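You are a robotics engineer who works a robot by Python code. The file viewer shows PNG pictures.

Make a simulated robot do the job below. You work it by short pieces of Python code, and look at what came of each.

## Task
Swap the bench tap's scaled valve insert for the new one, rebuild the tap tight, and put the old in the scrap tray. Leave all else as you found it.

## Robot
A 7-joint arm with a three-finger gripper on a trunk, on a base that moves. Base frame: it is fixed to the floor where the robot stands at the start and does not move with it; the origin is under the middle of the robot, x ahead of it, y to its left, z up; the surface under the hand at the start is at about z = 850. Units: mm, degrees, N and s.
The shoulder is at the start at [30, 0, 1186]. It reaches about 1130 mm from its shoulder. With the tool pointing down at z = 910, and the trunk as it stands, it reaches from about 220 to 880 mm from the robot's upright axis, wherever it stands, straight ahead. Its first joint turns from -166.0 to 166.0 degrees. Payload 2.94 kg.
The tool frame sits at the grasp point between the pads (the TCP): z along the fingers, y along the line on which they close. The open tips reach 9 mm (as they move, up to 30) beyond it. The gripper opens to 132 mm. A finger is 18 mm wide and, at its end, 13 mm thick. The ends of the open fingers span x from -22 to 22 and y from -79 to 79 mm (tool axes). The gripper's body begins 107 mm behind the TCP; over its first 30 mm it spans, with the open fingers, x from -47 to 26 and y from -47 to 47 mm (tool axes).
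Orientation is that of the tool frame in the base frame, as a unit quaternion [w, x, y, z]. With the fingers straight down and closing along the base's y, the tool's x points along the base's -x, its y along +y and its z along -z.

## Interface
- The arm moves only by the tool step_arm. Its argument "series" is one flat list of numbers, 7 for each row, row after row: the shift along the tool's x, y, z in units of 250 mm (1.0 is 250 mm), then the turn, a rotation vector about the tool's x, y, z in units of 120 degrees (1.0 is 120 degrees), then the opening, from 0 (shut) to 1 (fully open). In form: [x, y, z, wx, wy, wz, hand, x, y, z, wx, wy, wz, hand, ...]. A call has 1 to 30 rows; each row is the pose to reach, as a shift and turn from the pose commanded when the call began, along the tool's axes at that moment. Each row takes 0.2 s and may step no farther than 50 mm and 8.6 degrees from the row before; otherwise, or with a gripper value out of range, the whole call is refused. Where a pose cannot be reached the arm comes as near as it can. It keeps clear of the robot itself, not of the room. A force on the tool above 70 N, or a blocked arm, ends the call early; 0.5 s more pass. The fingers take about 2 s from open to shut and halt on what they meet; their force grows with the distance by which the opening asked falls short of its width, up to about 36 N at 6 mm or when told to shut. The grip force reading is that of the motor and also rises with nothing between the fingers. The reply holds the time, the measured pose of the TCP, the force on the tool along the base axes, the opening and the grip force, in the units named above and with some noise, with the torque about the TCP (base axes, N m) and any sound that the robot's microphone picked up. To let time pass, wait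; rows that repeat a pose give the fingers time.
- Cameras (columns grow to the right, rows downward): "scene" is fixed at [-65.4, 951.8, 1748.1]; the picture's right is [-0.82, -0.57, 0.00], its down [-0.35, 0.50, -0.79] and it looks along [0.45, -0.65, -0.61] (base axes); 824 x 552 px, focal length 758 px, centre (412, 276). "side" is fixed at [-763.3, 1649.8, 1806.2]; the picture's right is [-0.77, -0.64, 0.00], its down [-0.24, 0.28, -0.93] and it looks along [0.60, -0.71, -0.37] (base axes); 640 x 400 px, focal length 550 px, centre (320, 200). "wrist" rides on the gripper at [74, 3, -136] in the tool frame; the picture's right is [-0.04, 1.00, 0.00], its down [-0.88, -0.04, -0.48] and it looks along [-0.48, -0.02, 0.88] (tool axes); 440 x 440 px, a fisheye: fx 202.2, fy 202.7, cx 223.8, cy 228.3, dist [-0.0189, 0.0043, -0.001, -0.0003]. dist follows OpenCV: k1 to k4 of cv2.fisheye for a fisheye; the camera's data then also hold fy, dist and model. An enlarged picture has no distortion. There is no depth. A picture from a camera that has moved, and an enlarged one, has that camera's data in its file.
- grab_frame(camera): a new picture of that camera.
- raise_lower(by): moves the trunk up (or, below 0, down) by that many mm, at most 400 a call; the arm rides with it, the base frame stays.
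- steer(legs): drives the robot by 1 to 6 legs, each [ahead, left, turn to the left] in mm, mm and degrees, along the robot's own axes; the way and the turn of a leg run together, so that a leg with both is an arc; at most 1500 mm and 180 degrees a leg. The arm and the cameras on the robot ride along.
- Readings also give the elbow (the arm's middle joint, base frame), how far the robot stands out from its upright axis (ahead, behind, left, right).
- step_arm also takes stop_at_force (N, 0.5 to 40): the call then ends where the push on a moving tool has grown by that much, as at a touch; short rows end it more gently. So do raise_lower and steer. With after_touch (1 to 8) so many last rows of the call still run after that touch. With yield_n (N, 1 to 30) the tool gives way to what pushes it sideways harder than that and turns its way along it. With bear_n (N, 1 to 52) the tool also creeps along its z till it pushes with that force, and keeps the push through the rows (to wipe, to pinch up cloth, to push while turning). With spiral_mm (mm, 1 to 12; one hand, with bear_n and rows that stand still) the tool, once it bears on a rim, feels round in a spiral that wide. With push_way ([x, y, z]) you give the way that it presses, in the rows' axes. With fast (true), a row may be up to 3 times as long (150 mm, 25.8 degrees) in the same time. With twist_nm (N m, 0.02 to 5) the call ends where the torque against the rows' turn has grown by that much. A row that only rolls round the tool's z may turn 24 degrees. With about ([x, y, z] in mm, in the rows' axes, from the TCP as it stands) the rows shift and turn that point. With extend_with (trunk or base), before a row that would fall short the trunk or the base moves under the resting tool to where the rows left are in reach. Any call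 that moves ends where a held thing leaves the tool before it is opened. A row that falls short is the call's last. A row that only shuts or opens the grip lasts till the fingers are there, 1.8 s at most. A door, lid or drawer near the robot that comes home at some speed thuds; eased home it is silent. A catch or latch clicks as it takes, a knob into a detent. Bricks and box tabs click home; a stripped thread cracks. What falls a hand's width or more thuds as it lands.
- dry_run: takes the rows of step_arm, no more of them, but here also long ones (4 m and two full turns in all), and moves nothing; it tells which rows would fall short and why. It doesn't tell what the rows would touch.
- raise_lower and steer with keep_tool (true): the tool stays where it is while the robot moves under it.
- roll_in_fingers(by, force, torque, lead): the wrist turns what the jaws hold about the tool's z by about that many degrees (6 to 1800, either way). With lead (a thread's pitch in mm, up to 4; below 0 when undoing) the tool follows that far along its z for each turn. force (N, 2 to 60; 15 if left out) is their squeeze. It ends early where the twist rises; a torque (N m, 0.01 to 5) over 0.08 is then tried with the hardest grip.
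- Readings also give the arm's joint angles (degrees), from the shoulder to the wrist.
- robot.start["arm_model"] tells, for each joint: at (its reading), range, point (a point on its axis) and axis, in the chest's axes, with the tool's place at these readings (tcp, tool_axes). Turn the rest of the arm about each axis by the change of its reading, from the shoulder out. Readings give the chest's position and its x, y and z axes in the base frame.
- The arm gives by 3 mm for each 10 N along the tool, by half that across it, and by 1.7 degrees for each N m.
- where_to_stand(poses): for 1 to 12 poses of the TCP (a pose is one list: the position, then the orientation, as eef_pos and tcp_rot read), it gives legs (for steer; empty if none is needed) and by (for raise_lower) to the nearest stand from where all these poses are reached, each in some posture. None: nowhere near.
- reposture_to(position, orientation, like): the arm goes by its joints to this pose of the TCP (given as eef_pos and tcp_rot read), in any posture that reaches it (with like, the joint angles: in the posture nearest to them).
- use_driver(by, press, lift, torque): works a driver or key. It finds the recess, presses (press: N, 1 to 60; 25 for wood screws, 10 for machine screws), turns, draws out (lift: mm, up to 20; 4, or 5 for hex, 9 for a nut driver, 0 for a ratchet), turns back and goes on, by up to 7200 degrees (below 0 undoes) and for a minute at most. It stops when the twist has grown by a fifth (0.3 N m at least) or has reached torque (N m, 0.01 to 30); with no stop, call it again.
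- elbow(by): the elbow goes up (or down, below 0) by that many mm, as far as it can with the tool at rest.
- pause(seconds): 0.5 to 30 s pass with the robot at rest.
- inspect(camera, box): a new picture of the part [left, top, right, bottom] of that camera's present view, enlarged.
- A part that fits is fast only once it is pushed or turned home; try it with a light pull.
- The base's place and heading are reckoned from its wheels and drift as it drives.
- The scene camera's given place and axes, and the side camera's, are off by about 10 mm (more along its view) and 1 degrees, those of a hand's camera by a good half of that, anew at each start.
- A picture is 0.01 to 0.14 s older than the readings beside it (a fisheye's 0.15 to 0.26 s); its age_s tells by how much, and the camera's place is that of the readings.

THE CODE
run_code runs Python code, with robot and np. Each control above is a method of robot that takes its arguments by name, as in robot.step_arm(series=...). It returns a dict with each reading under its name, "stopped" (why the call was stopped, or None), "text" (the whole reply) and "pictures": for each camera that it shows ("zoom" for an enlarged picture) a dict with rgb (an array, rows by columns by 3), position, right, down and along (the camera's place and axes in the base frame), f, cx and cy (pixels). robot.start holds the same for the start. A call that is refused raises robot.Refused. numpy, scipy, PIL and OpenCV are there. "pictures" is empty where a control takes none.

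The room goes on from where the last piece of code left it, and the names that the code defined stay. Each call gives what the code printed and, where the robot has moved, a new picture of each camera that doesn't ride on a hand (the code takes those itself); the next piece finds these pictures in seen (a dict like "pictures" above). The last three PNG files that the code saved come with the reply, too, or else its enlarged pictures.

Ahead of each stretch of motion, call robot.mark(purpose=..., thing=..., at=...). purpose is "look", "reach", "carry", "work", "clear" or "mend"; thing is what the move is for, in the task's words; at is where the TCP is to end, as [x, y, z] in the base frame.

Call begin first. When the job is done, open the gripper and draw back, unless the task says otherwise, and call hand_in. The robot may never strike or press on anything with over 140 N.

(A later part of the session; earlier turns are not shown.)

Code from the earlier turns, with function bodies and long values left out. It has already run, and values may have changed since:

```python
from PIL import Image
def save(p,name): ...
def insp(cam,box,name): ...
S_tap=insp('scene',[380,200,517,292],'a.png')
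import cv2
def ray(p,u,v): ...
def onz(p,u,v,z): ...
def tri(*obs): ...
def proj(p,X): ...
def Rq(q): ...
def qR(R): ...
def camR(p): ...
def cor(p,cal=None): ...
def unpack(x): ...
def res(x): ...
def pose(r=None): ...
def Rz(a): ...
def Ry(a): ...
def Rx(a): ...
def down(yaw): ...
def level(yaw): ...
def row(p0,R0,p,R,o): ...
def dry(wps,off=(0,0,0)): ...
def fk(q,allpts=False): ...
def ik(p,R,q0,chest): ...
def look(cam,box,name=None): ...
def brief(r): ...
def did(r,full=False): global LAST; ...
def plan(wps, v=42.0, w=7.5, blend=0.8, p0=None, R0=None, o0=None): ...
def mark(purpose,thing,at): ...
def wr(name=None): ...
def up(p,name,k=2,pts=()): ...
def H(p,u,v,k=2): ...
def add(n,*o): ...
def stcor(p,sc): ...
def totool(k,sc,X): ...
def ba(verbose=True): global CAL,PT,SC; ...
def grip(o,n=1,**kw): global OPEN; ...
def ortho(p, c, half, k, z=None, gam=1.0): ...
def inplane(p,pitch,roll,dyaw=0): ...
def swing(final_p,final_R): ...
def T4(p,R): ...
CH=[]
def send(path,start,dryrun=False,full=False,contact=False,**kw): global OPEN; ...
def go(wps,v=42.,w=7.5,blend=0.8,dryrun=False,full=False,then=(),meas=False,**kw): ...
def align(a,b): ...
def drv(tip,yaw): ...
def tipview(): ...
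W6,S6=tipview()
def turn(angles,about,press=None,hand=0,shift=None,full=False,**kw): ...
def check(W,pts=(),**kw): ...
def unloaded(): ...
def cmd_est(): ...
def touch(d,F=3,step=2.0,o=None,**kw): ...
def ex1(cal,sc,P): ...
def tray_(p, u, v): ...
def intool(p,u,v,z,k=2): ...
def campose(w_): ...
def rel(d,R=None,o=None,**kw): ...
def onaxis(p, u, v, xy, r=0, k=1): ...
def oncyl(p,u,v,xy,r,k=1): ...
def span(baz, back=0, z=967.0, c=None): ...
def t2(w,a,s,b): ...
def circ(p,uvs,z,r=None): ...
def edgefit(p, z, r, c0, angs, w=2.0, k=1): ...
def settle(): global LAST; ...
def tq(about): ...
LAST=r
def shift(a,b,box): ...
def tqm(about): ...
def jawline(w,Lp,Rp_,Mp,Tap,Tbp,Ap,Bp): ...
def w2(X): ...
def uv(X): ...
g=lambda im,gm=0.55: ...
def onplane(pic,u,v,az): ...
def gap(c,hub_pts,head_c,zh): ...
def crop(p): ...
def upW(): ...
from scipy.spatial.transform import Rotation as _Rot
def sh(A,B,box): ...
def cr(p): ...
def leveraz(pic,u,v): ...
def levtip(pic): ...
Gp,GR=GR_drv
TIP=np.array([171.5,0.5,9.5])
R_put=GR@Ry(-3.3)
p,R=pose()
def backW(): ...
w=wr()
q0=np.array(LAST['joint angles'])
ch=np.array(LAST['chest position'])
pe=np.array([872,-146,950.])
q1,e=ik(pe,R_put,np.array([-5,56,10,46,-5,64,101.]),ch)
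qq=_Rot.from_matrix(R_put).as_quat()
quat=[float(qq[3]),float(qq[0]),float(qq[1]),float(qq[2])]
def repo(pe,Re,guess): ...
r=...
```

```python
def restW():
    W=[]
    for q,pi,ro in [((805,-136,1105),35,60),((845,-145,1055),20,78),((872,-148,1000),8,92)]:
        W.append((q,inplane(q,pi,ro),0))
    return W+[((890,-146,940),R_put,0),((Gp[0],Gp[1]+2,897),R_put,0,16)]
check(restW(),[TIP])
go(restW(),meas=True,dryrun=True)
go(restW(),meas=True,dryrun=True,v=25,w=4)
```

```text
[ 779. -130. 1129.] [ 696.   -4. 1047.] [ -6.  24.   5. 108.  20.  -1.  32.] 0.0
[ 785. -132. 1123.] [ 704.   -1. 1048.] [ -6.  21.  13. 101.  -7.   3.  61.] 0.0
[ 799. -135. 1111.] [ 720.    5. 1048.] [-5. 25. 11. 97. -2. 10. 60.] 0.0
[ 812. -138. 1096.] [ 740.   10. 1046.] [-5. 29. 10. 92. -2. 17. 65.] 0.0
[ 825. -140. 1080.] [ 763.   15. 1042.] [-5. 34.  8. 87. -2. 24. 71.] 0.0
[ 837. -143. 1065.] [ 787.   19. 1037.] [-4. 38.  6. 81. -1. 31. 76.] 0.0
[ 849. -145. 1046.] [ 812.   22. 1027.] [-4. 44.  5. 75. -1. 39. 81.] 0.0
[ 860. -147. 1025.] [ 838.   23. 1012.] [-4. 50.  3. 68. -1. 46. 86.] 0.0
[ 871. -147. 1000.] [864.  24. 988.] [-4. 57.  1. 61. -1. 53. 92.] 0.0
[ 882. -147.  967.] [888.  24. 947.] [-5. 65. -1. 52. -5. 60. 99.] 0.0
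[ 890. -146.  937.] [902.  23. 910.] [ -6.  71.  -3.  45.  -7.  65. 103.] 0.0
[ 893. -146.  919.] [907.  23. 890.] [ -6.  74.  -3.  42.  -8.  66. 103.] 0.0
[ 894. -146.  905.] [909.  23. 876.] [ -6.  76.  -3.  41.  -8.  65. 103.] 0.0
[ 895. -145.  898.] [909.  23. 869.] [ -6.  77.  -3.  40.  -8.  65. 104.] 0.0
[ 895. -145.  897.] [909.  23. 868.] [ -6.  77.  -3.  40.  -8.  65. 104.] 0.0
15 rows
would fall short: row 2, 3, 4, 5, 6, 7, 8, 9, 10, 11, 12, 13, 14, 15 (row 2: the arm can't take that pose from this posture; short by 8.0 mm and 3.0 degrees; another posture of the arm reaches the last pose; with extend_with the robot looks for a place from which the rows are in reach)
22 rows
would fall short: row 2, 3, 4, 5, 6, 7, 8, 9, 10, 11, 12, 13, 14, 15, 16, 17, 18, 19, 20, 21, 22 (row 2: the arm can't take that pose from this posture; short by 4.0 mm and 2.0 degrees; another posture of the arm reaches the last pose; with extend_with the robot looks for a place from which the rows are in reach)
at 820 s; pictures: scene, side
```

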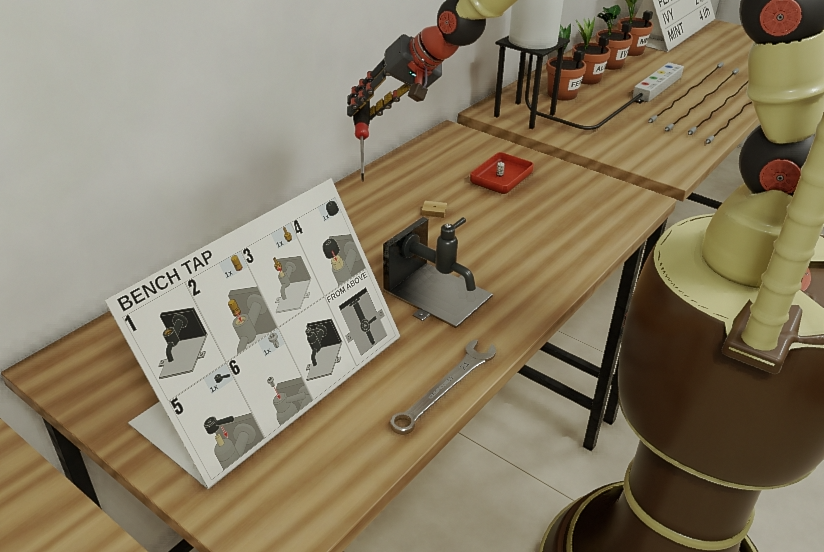

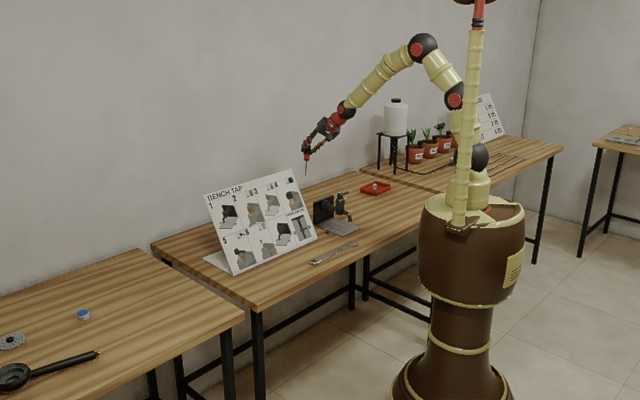

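```python
q0=np.array(LAST['joint angles']);ch=np.array(LAST['chest position'])
p0,R0=pose();a0,B0=fk(q0)
def viajoint(dq):
    a1,B1=fk(q0+np.array(dq));D=B0.T@(a1-a0);return p0+R0@D,R0@(B0.T@B1),0
for d6 in (8,):
    path=[viajoint([0,0,0,0,0,d6*i,0]) for i in (1,2,3)]
    print([x[0].round(0) for x in path])
    send(path,(p0,R0),True,False)
```

```text
[array([ 749., -124., 1106.]), array([ 718., -119., 1087.]), array([ 684., -114., 1072.])]
every row is in reach
at 820 s; pictures: scene, side
```

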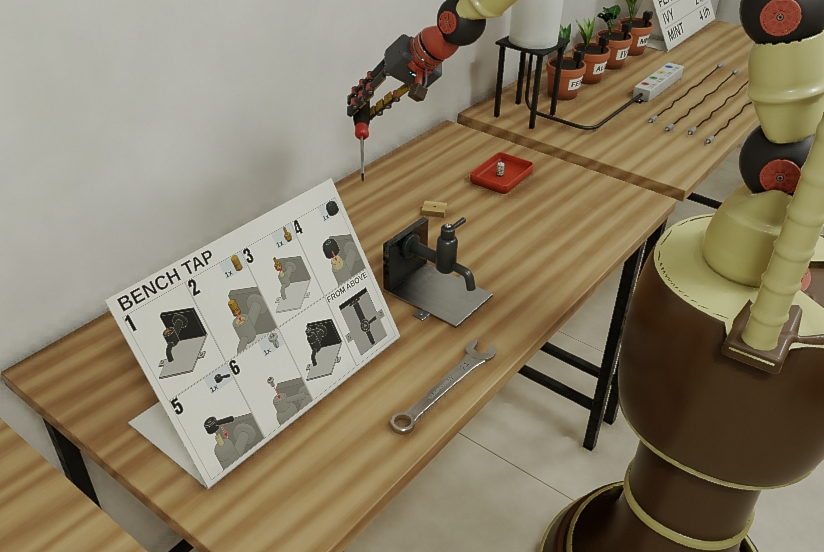

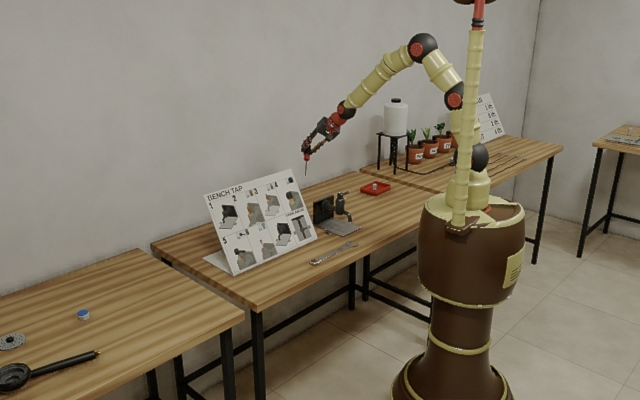

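```python
pe=np.array([875,-146,945.])
q1,e=ik(pe,R_put,np.array([-5,56,10,46,-5,64,101.]),ch);print(q1.round(0))
def jpath(lead,first=None):
    ts=np.linspace(0,1,400);P=[]
    for t in ts:
        dq=(q1-q0)*t**lead;dq[5]=(q1-q0)[5]*t
        dq[4]=(q1-q0)[4]*t**lead
        a1,B1=fk(q0+dq);P.append((a1+ch,B1))
    # blend out the model's offset at the start
    off=p0-P[0][0];Ro=_Rot.from_matrix(R0@P[0][1].T).as_rotvec()
    P=[(a+off*(1-t),_Rot.from_rotvec(Ro*(1-t)).as_matrix()@B) for (a,B),t in zip(P,ts)]
    out=[];last=(p0,R0)
    for i,(a,B) in enumerate(P):
        if np.linalg.norm(a-last[0])>42 or np.degrees(_Rot.from_matrix(B@last[1].T).magnitude())>7.6 or i==len(P)-1:
            out.append((a,B,0));last=(a,B)
    fin=np.array([Gp[0],Gp[1]+2,895.])
    for f in (0.45,0.8,1.0): out.append((pe+(fin-pe)*f,R_put,0))
    return out
for lead in (1.0,1.2,1.5):
    path=jpath(lead);print(lead,len(path));send(path,(p0,R0),True,False)
    print('  x max',max(x[0][0] for x in path).round(0),'tip',[tuple((x[0]+x[1]@TIP).round(0).astype(int).tolist()) for x in path[::2]])
```

```text
[ -6.  63.   9.  42.  -8.  64. 104.]
1.0 12
every row is in reach
  x max 895.0 tip [(722, 16, 1044), (774, 41, 1026), (822, 49, 996), (863, 40, 954), (889, 23, 916), (905, 23, 876)]
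1.2 12
every row is in reach
  x max 895.0 tip [(700, 12, 1041), (741, 37, 1028), (796, 47, 1000), (849, 41, 959), (889, 23, 916), (905, 23, 876)]
1.5 13
every row is in reach
  x max 895.0 tip [(678, 6, 1040), (699, 31, 1030), (757, 44, 1008), (825, 42, 968), (886, 24, 918), (898, 23, 893), (909, 23, 866)]
at 820 s; pictures: scene, side
```

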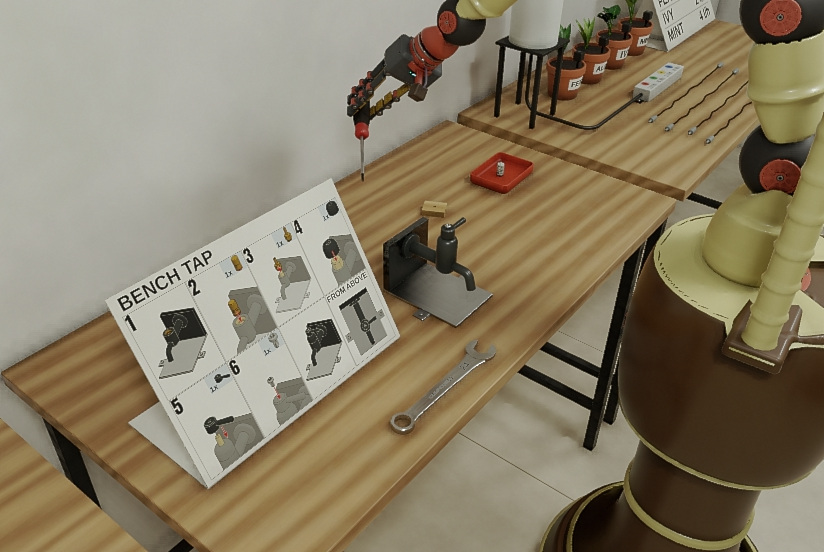

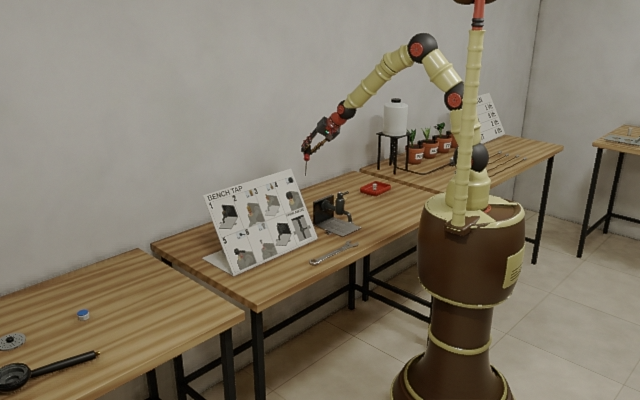

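```python
path=jpath(1.2)[:-3]
mark('carry','screwdriver',Gp)
CH.clear()
r=send(path,(p0,R0),False,False)
p,R=pose()
if np.linalg.norm(p-pe)<30 and 'out of reach' not in r['text']:
    r=go([((890,-146,914),R_put,0,22),((Gp[0],Gp[1]+2,893),R_put,0,14)],meas=True)
    r=touch((0,0,-15),F=3,step=2.0,o=0)
else: print(r['text'])
w=wr();up(w,'w.png')
s=look('scene',[300,110,420,200],'s.png')
```

```text
t 822.5 pos [875.5, -147.9, 946.1] q [0.06, 0.734, 0.676, -0.026] F [0.7, -0.8, -1.7] T [-0.02, 0.03, 0.04] open 32.8 grip 36.0 stop None
   joints [-5.7, 66.0, -1.9, 52.0, -8.2, 62.2, 104.4]
   err [ 0.5 -1.9  1.1] [-0.27 -0.14 -0.41]
6 rows
t 824.7 pos [894.7, -143.5, 890.6] q [0.054, 0.73, 0.681, -0.028] F [0.7, 0.0, 0.5] T [-0.06, 0.03, -0.01] open 32.8 grip 36.0 stop None
   joints [-5.7, 74.7, -2.9, 43.0, -7.6, 63.6, 103.3]
   err [-0.6  1.9 -2.4] [0.07 0.54 0.29]
time_s: 826.2
eef_pos: [894.3, -144.0, 885.2]
tcp_rot: [0.054, 0.73, 0.68, -0.028]
force: [-0.6, 0.4, 1.2]
torque: [0.0, 0.02, 0.03]
opening: 32.8
finger_force: 35.6
joint angles: [-5.7, 75.4, -2.9, 42.3, -7.6, 63.7, 103.3]
elbow: [486.9, -156.0, 1294.0]
joints allow a turn about the tool's z of: [60.0, -270.0]
trunk travel left (down, up): [-275.0, 265.0]
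robot x, y, heading: [17.8, -200.2, 0.4]
stands out: [922.0, 276.0, 271.0, 270.0]
chest position: [26.6, -200.2, 1211.5]
chest axes: [[1.0, 0.0049, -0.0074], [-0.0049, 1.0, -0.0015], [0.0074, 0.0016, 1.0]]
stopped in row 5: the force on the tool changed by as much as was asked; the commanded pose now lies on the row's line, as far along as the tool got
at 826 s; pictures: scene, side, w.png, s.png
```

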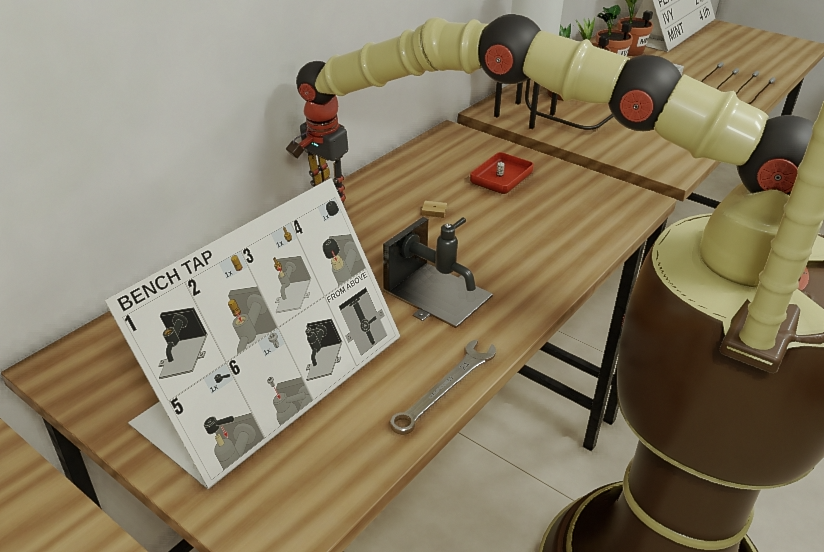

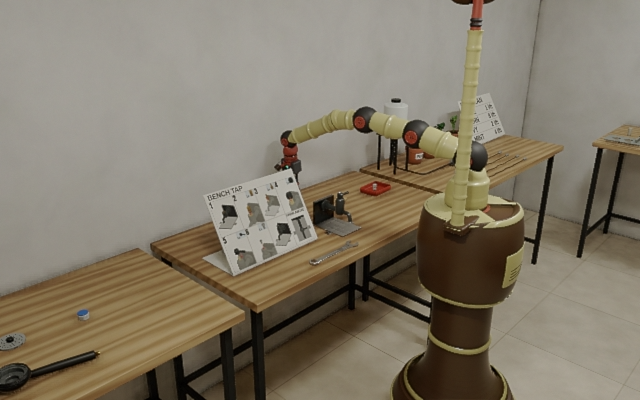

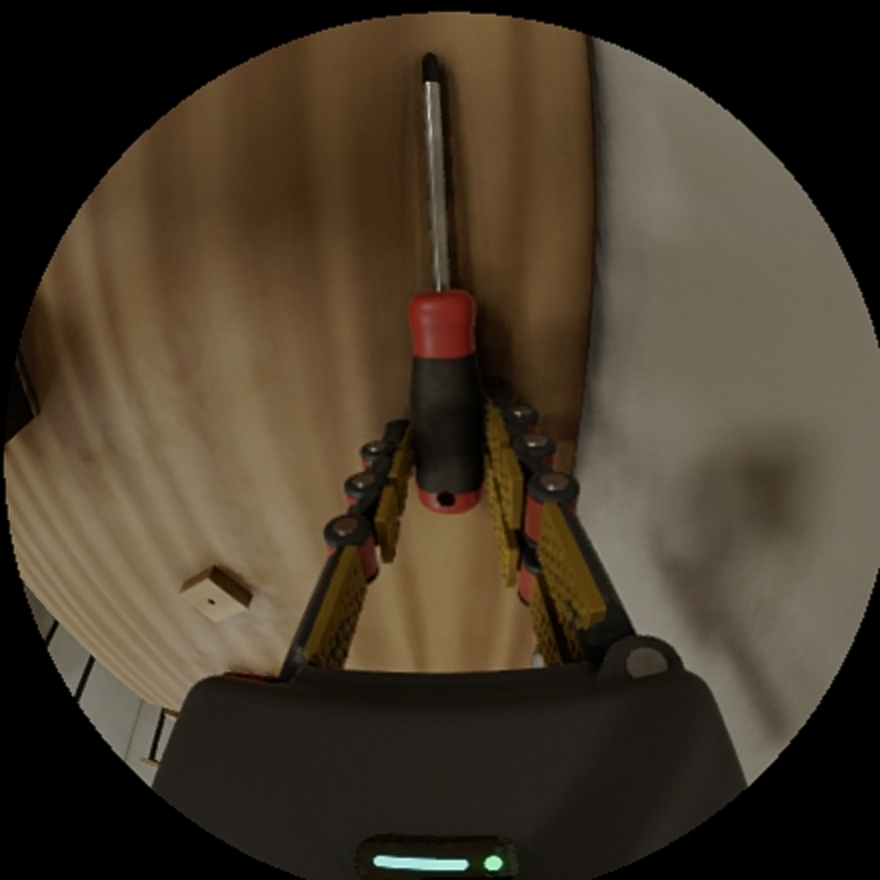

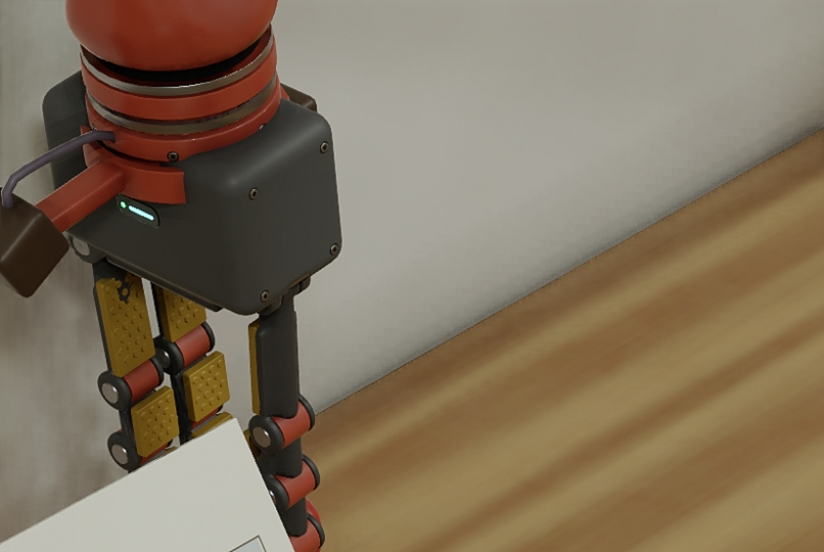

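```python
p,R=pose()
mark('clear','screwdriver',(760,-190,1060))
r=grip(48)
W=[((p[0]-2,p[1],935),R,52,22),((850,-160,1010),R,70),((760,-190,1060),down(-90),90)]
r=go(W,meas=True)
r=settle()
w=wr();up(w,'w.png')
s=look('scene',[370,135,560,335],'s.png')
d_=look('side',[270,165,410,275],'d.png')
```

```text
t 827.1 pos [894.4, -143.8, 885.1] q [0.054, 0.73, 0.681, -0.028] F [-0.7, -0.1, 0.3] T [0.04, 0.0, -0.03] open 47.5 grip 0.1 stop None
   joints [-5.7, 75.5, -2.9, 42.2, -7.6, 63.9, 103.3]
10 rows
t 829.4 pos [759.6, -190.7, 1058.8] q [0.003, 0.708, 0.706, 0.001] F [-0.3, 0.2, -0.1] T [0.04, -0.01, -0.01] open 89.4 grip 0.2 stop None
   joints [-0.6, 39.9, 4.4, 77.4, -0.2, 57.7, 91.2]
   err [-0.4 -0.7 -1.2] [-0.16 -0.32 -0.16]
t 829.9 pos [759.2, -191.1, 1060.2] q [0.002, 0.709, 0.706, -0.001] F [-0.2, 0.6, -0.3] T [-0.03, 0.0, 0.0] open 89.4 grip 0.1 stop None
   joints [-0.6, 39.9, 4.3, 77.3, -0.2, 58.0, 91.3]
at 830 s; pictures: scene, side, w.png, s.png, d.png
```

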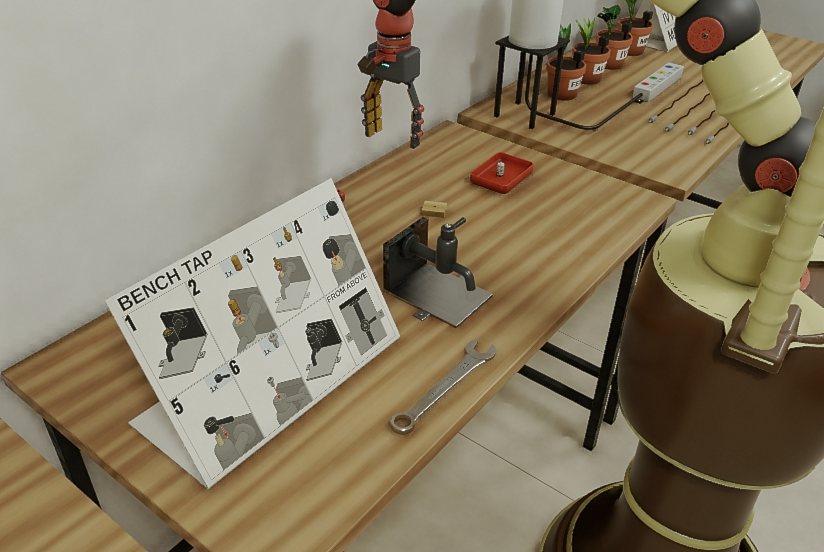

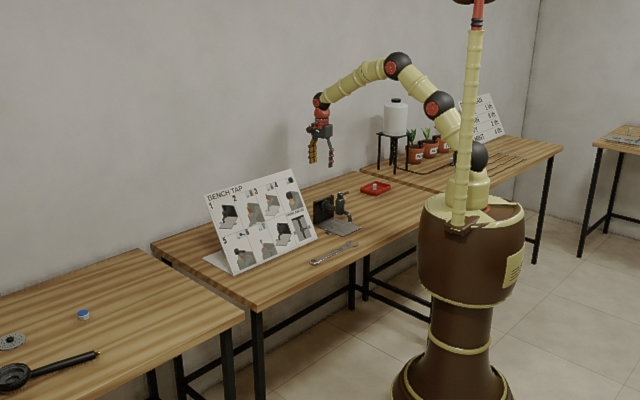

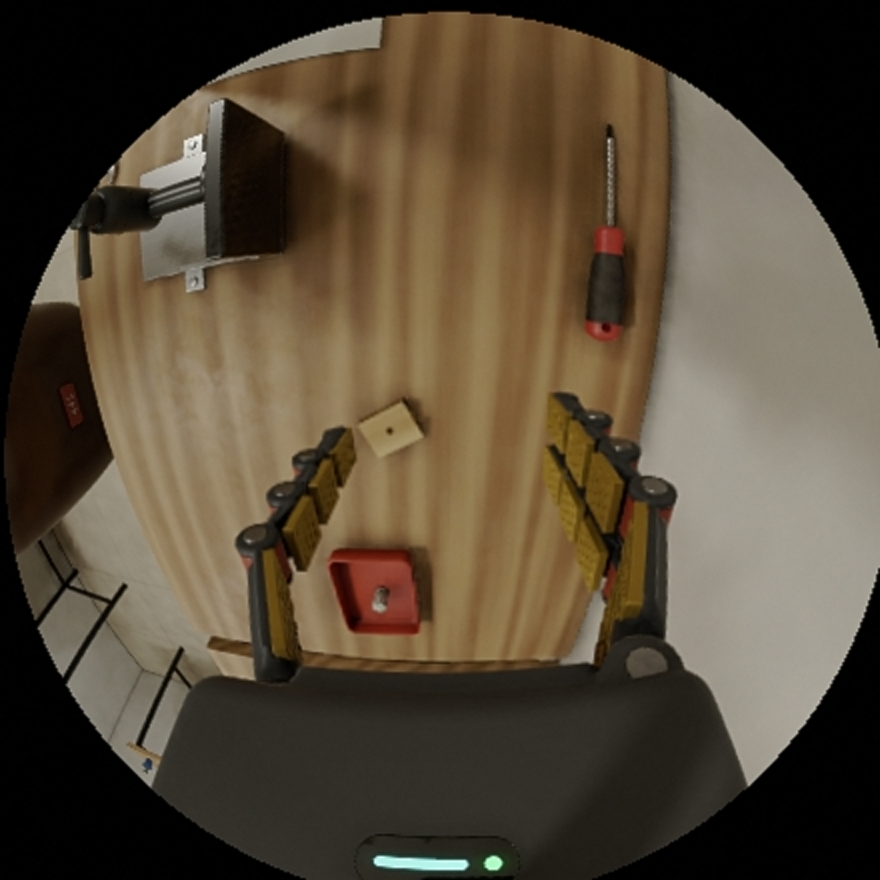

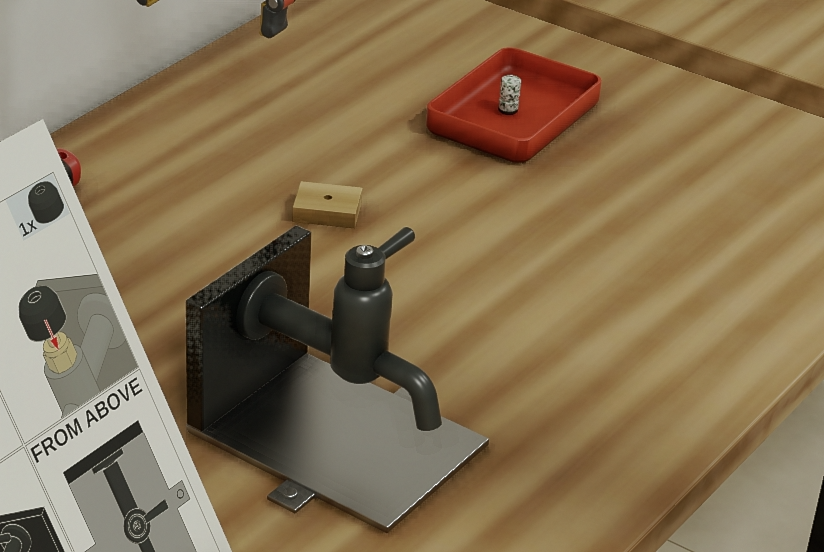

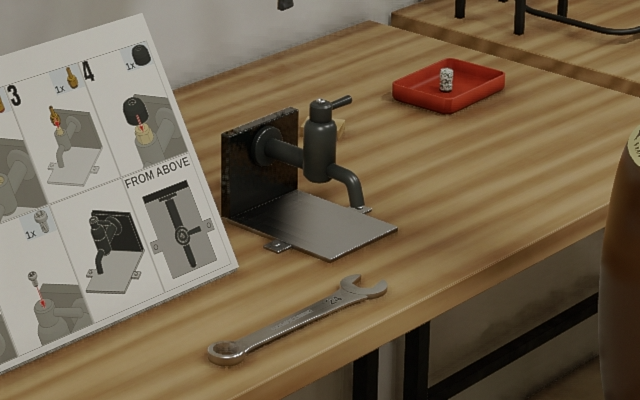

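```python
st=robot.start['pictures']
out=[]
for cam in ('scene','side'):
    now=robot.grab_frame(camera=cam)['pictures'][cam]['rgb'];old=st[cam]['rgb']
    dif=np.clip(cv2.GaussianBlur(np.abs(now.astype(np.float32)-old).max(2),(0,0),1)*3,0,255).astype(np.uint8)
    Image.fromarray(np.concatenate([old,np.repeat(dif[...,None],3,2)],1)).save(cam+'_cmp.png')
print('driver tip',onz(cor(w),610/2,125/2,853),'butt',onz(cor(w),603/2,337/2,865))
print('first place: tip',Gp+GR@np.array([175.7,2.1,19.8]),'butt',Gp+GR@np.array([-33,0.5,17.5]))
b=look('scene',[420,195,478,245]);print(leveraz(b,*levtip(b)),sh(S6,b,(362,344,440,376)))
Image.fromarray(np.concatenate([S_tap['rgb'],look('scene',[380,205,500,297])['rgb']],1)).save('t.png')
```

```text
driver tip [909.21  26.02 853.  ] butt [ 896.38 -176.24  865.  ]
first place: tip [911.46  26.15 853.65] butt [ 894.13 -181.36  867.88]
(np.float64(-93.9), np.float64(47.8)) (array([-0.28,  0.64]), 0.996)
at 830 s; pictures: scene_cmp.png, side_cmp.png, t.png
```

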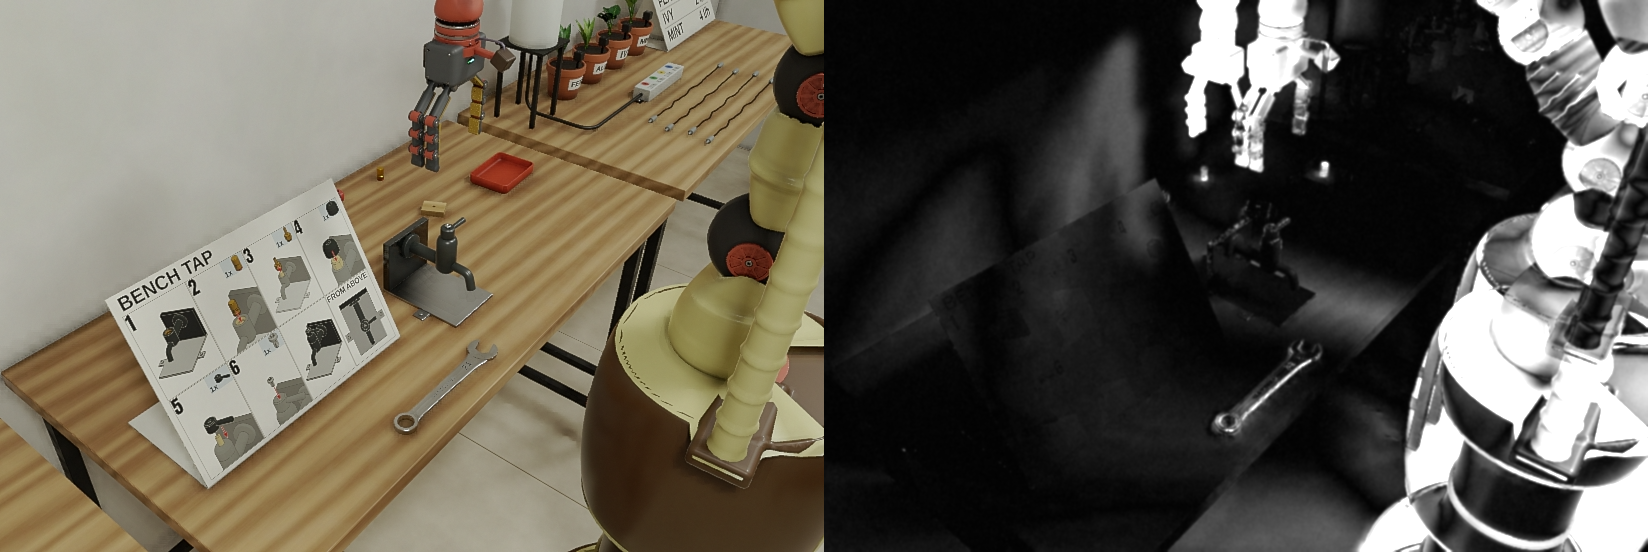

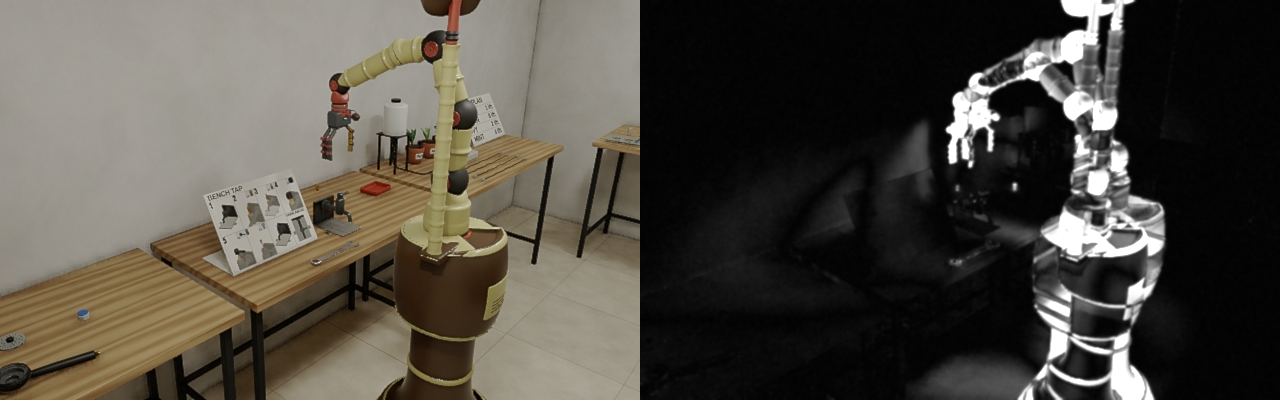

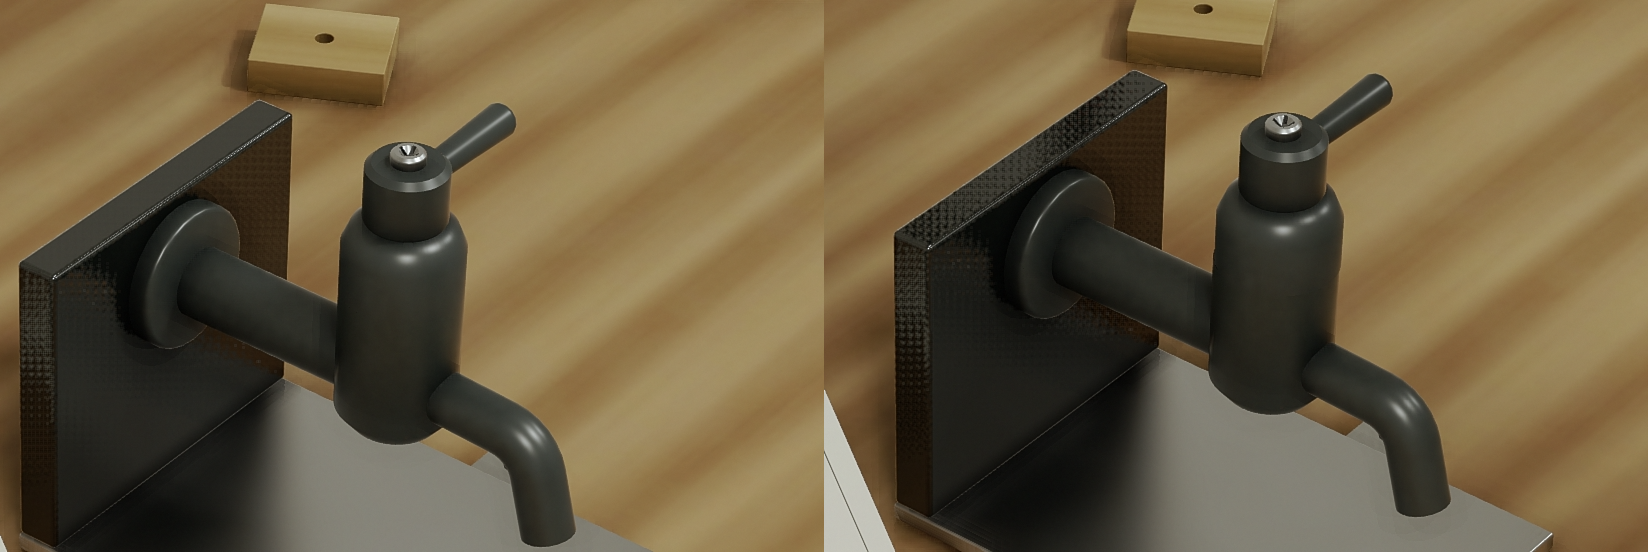

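Request:
hand_in()

```text
Handed in.
```

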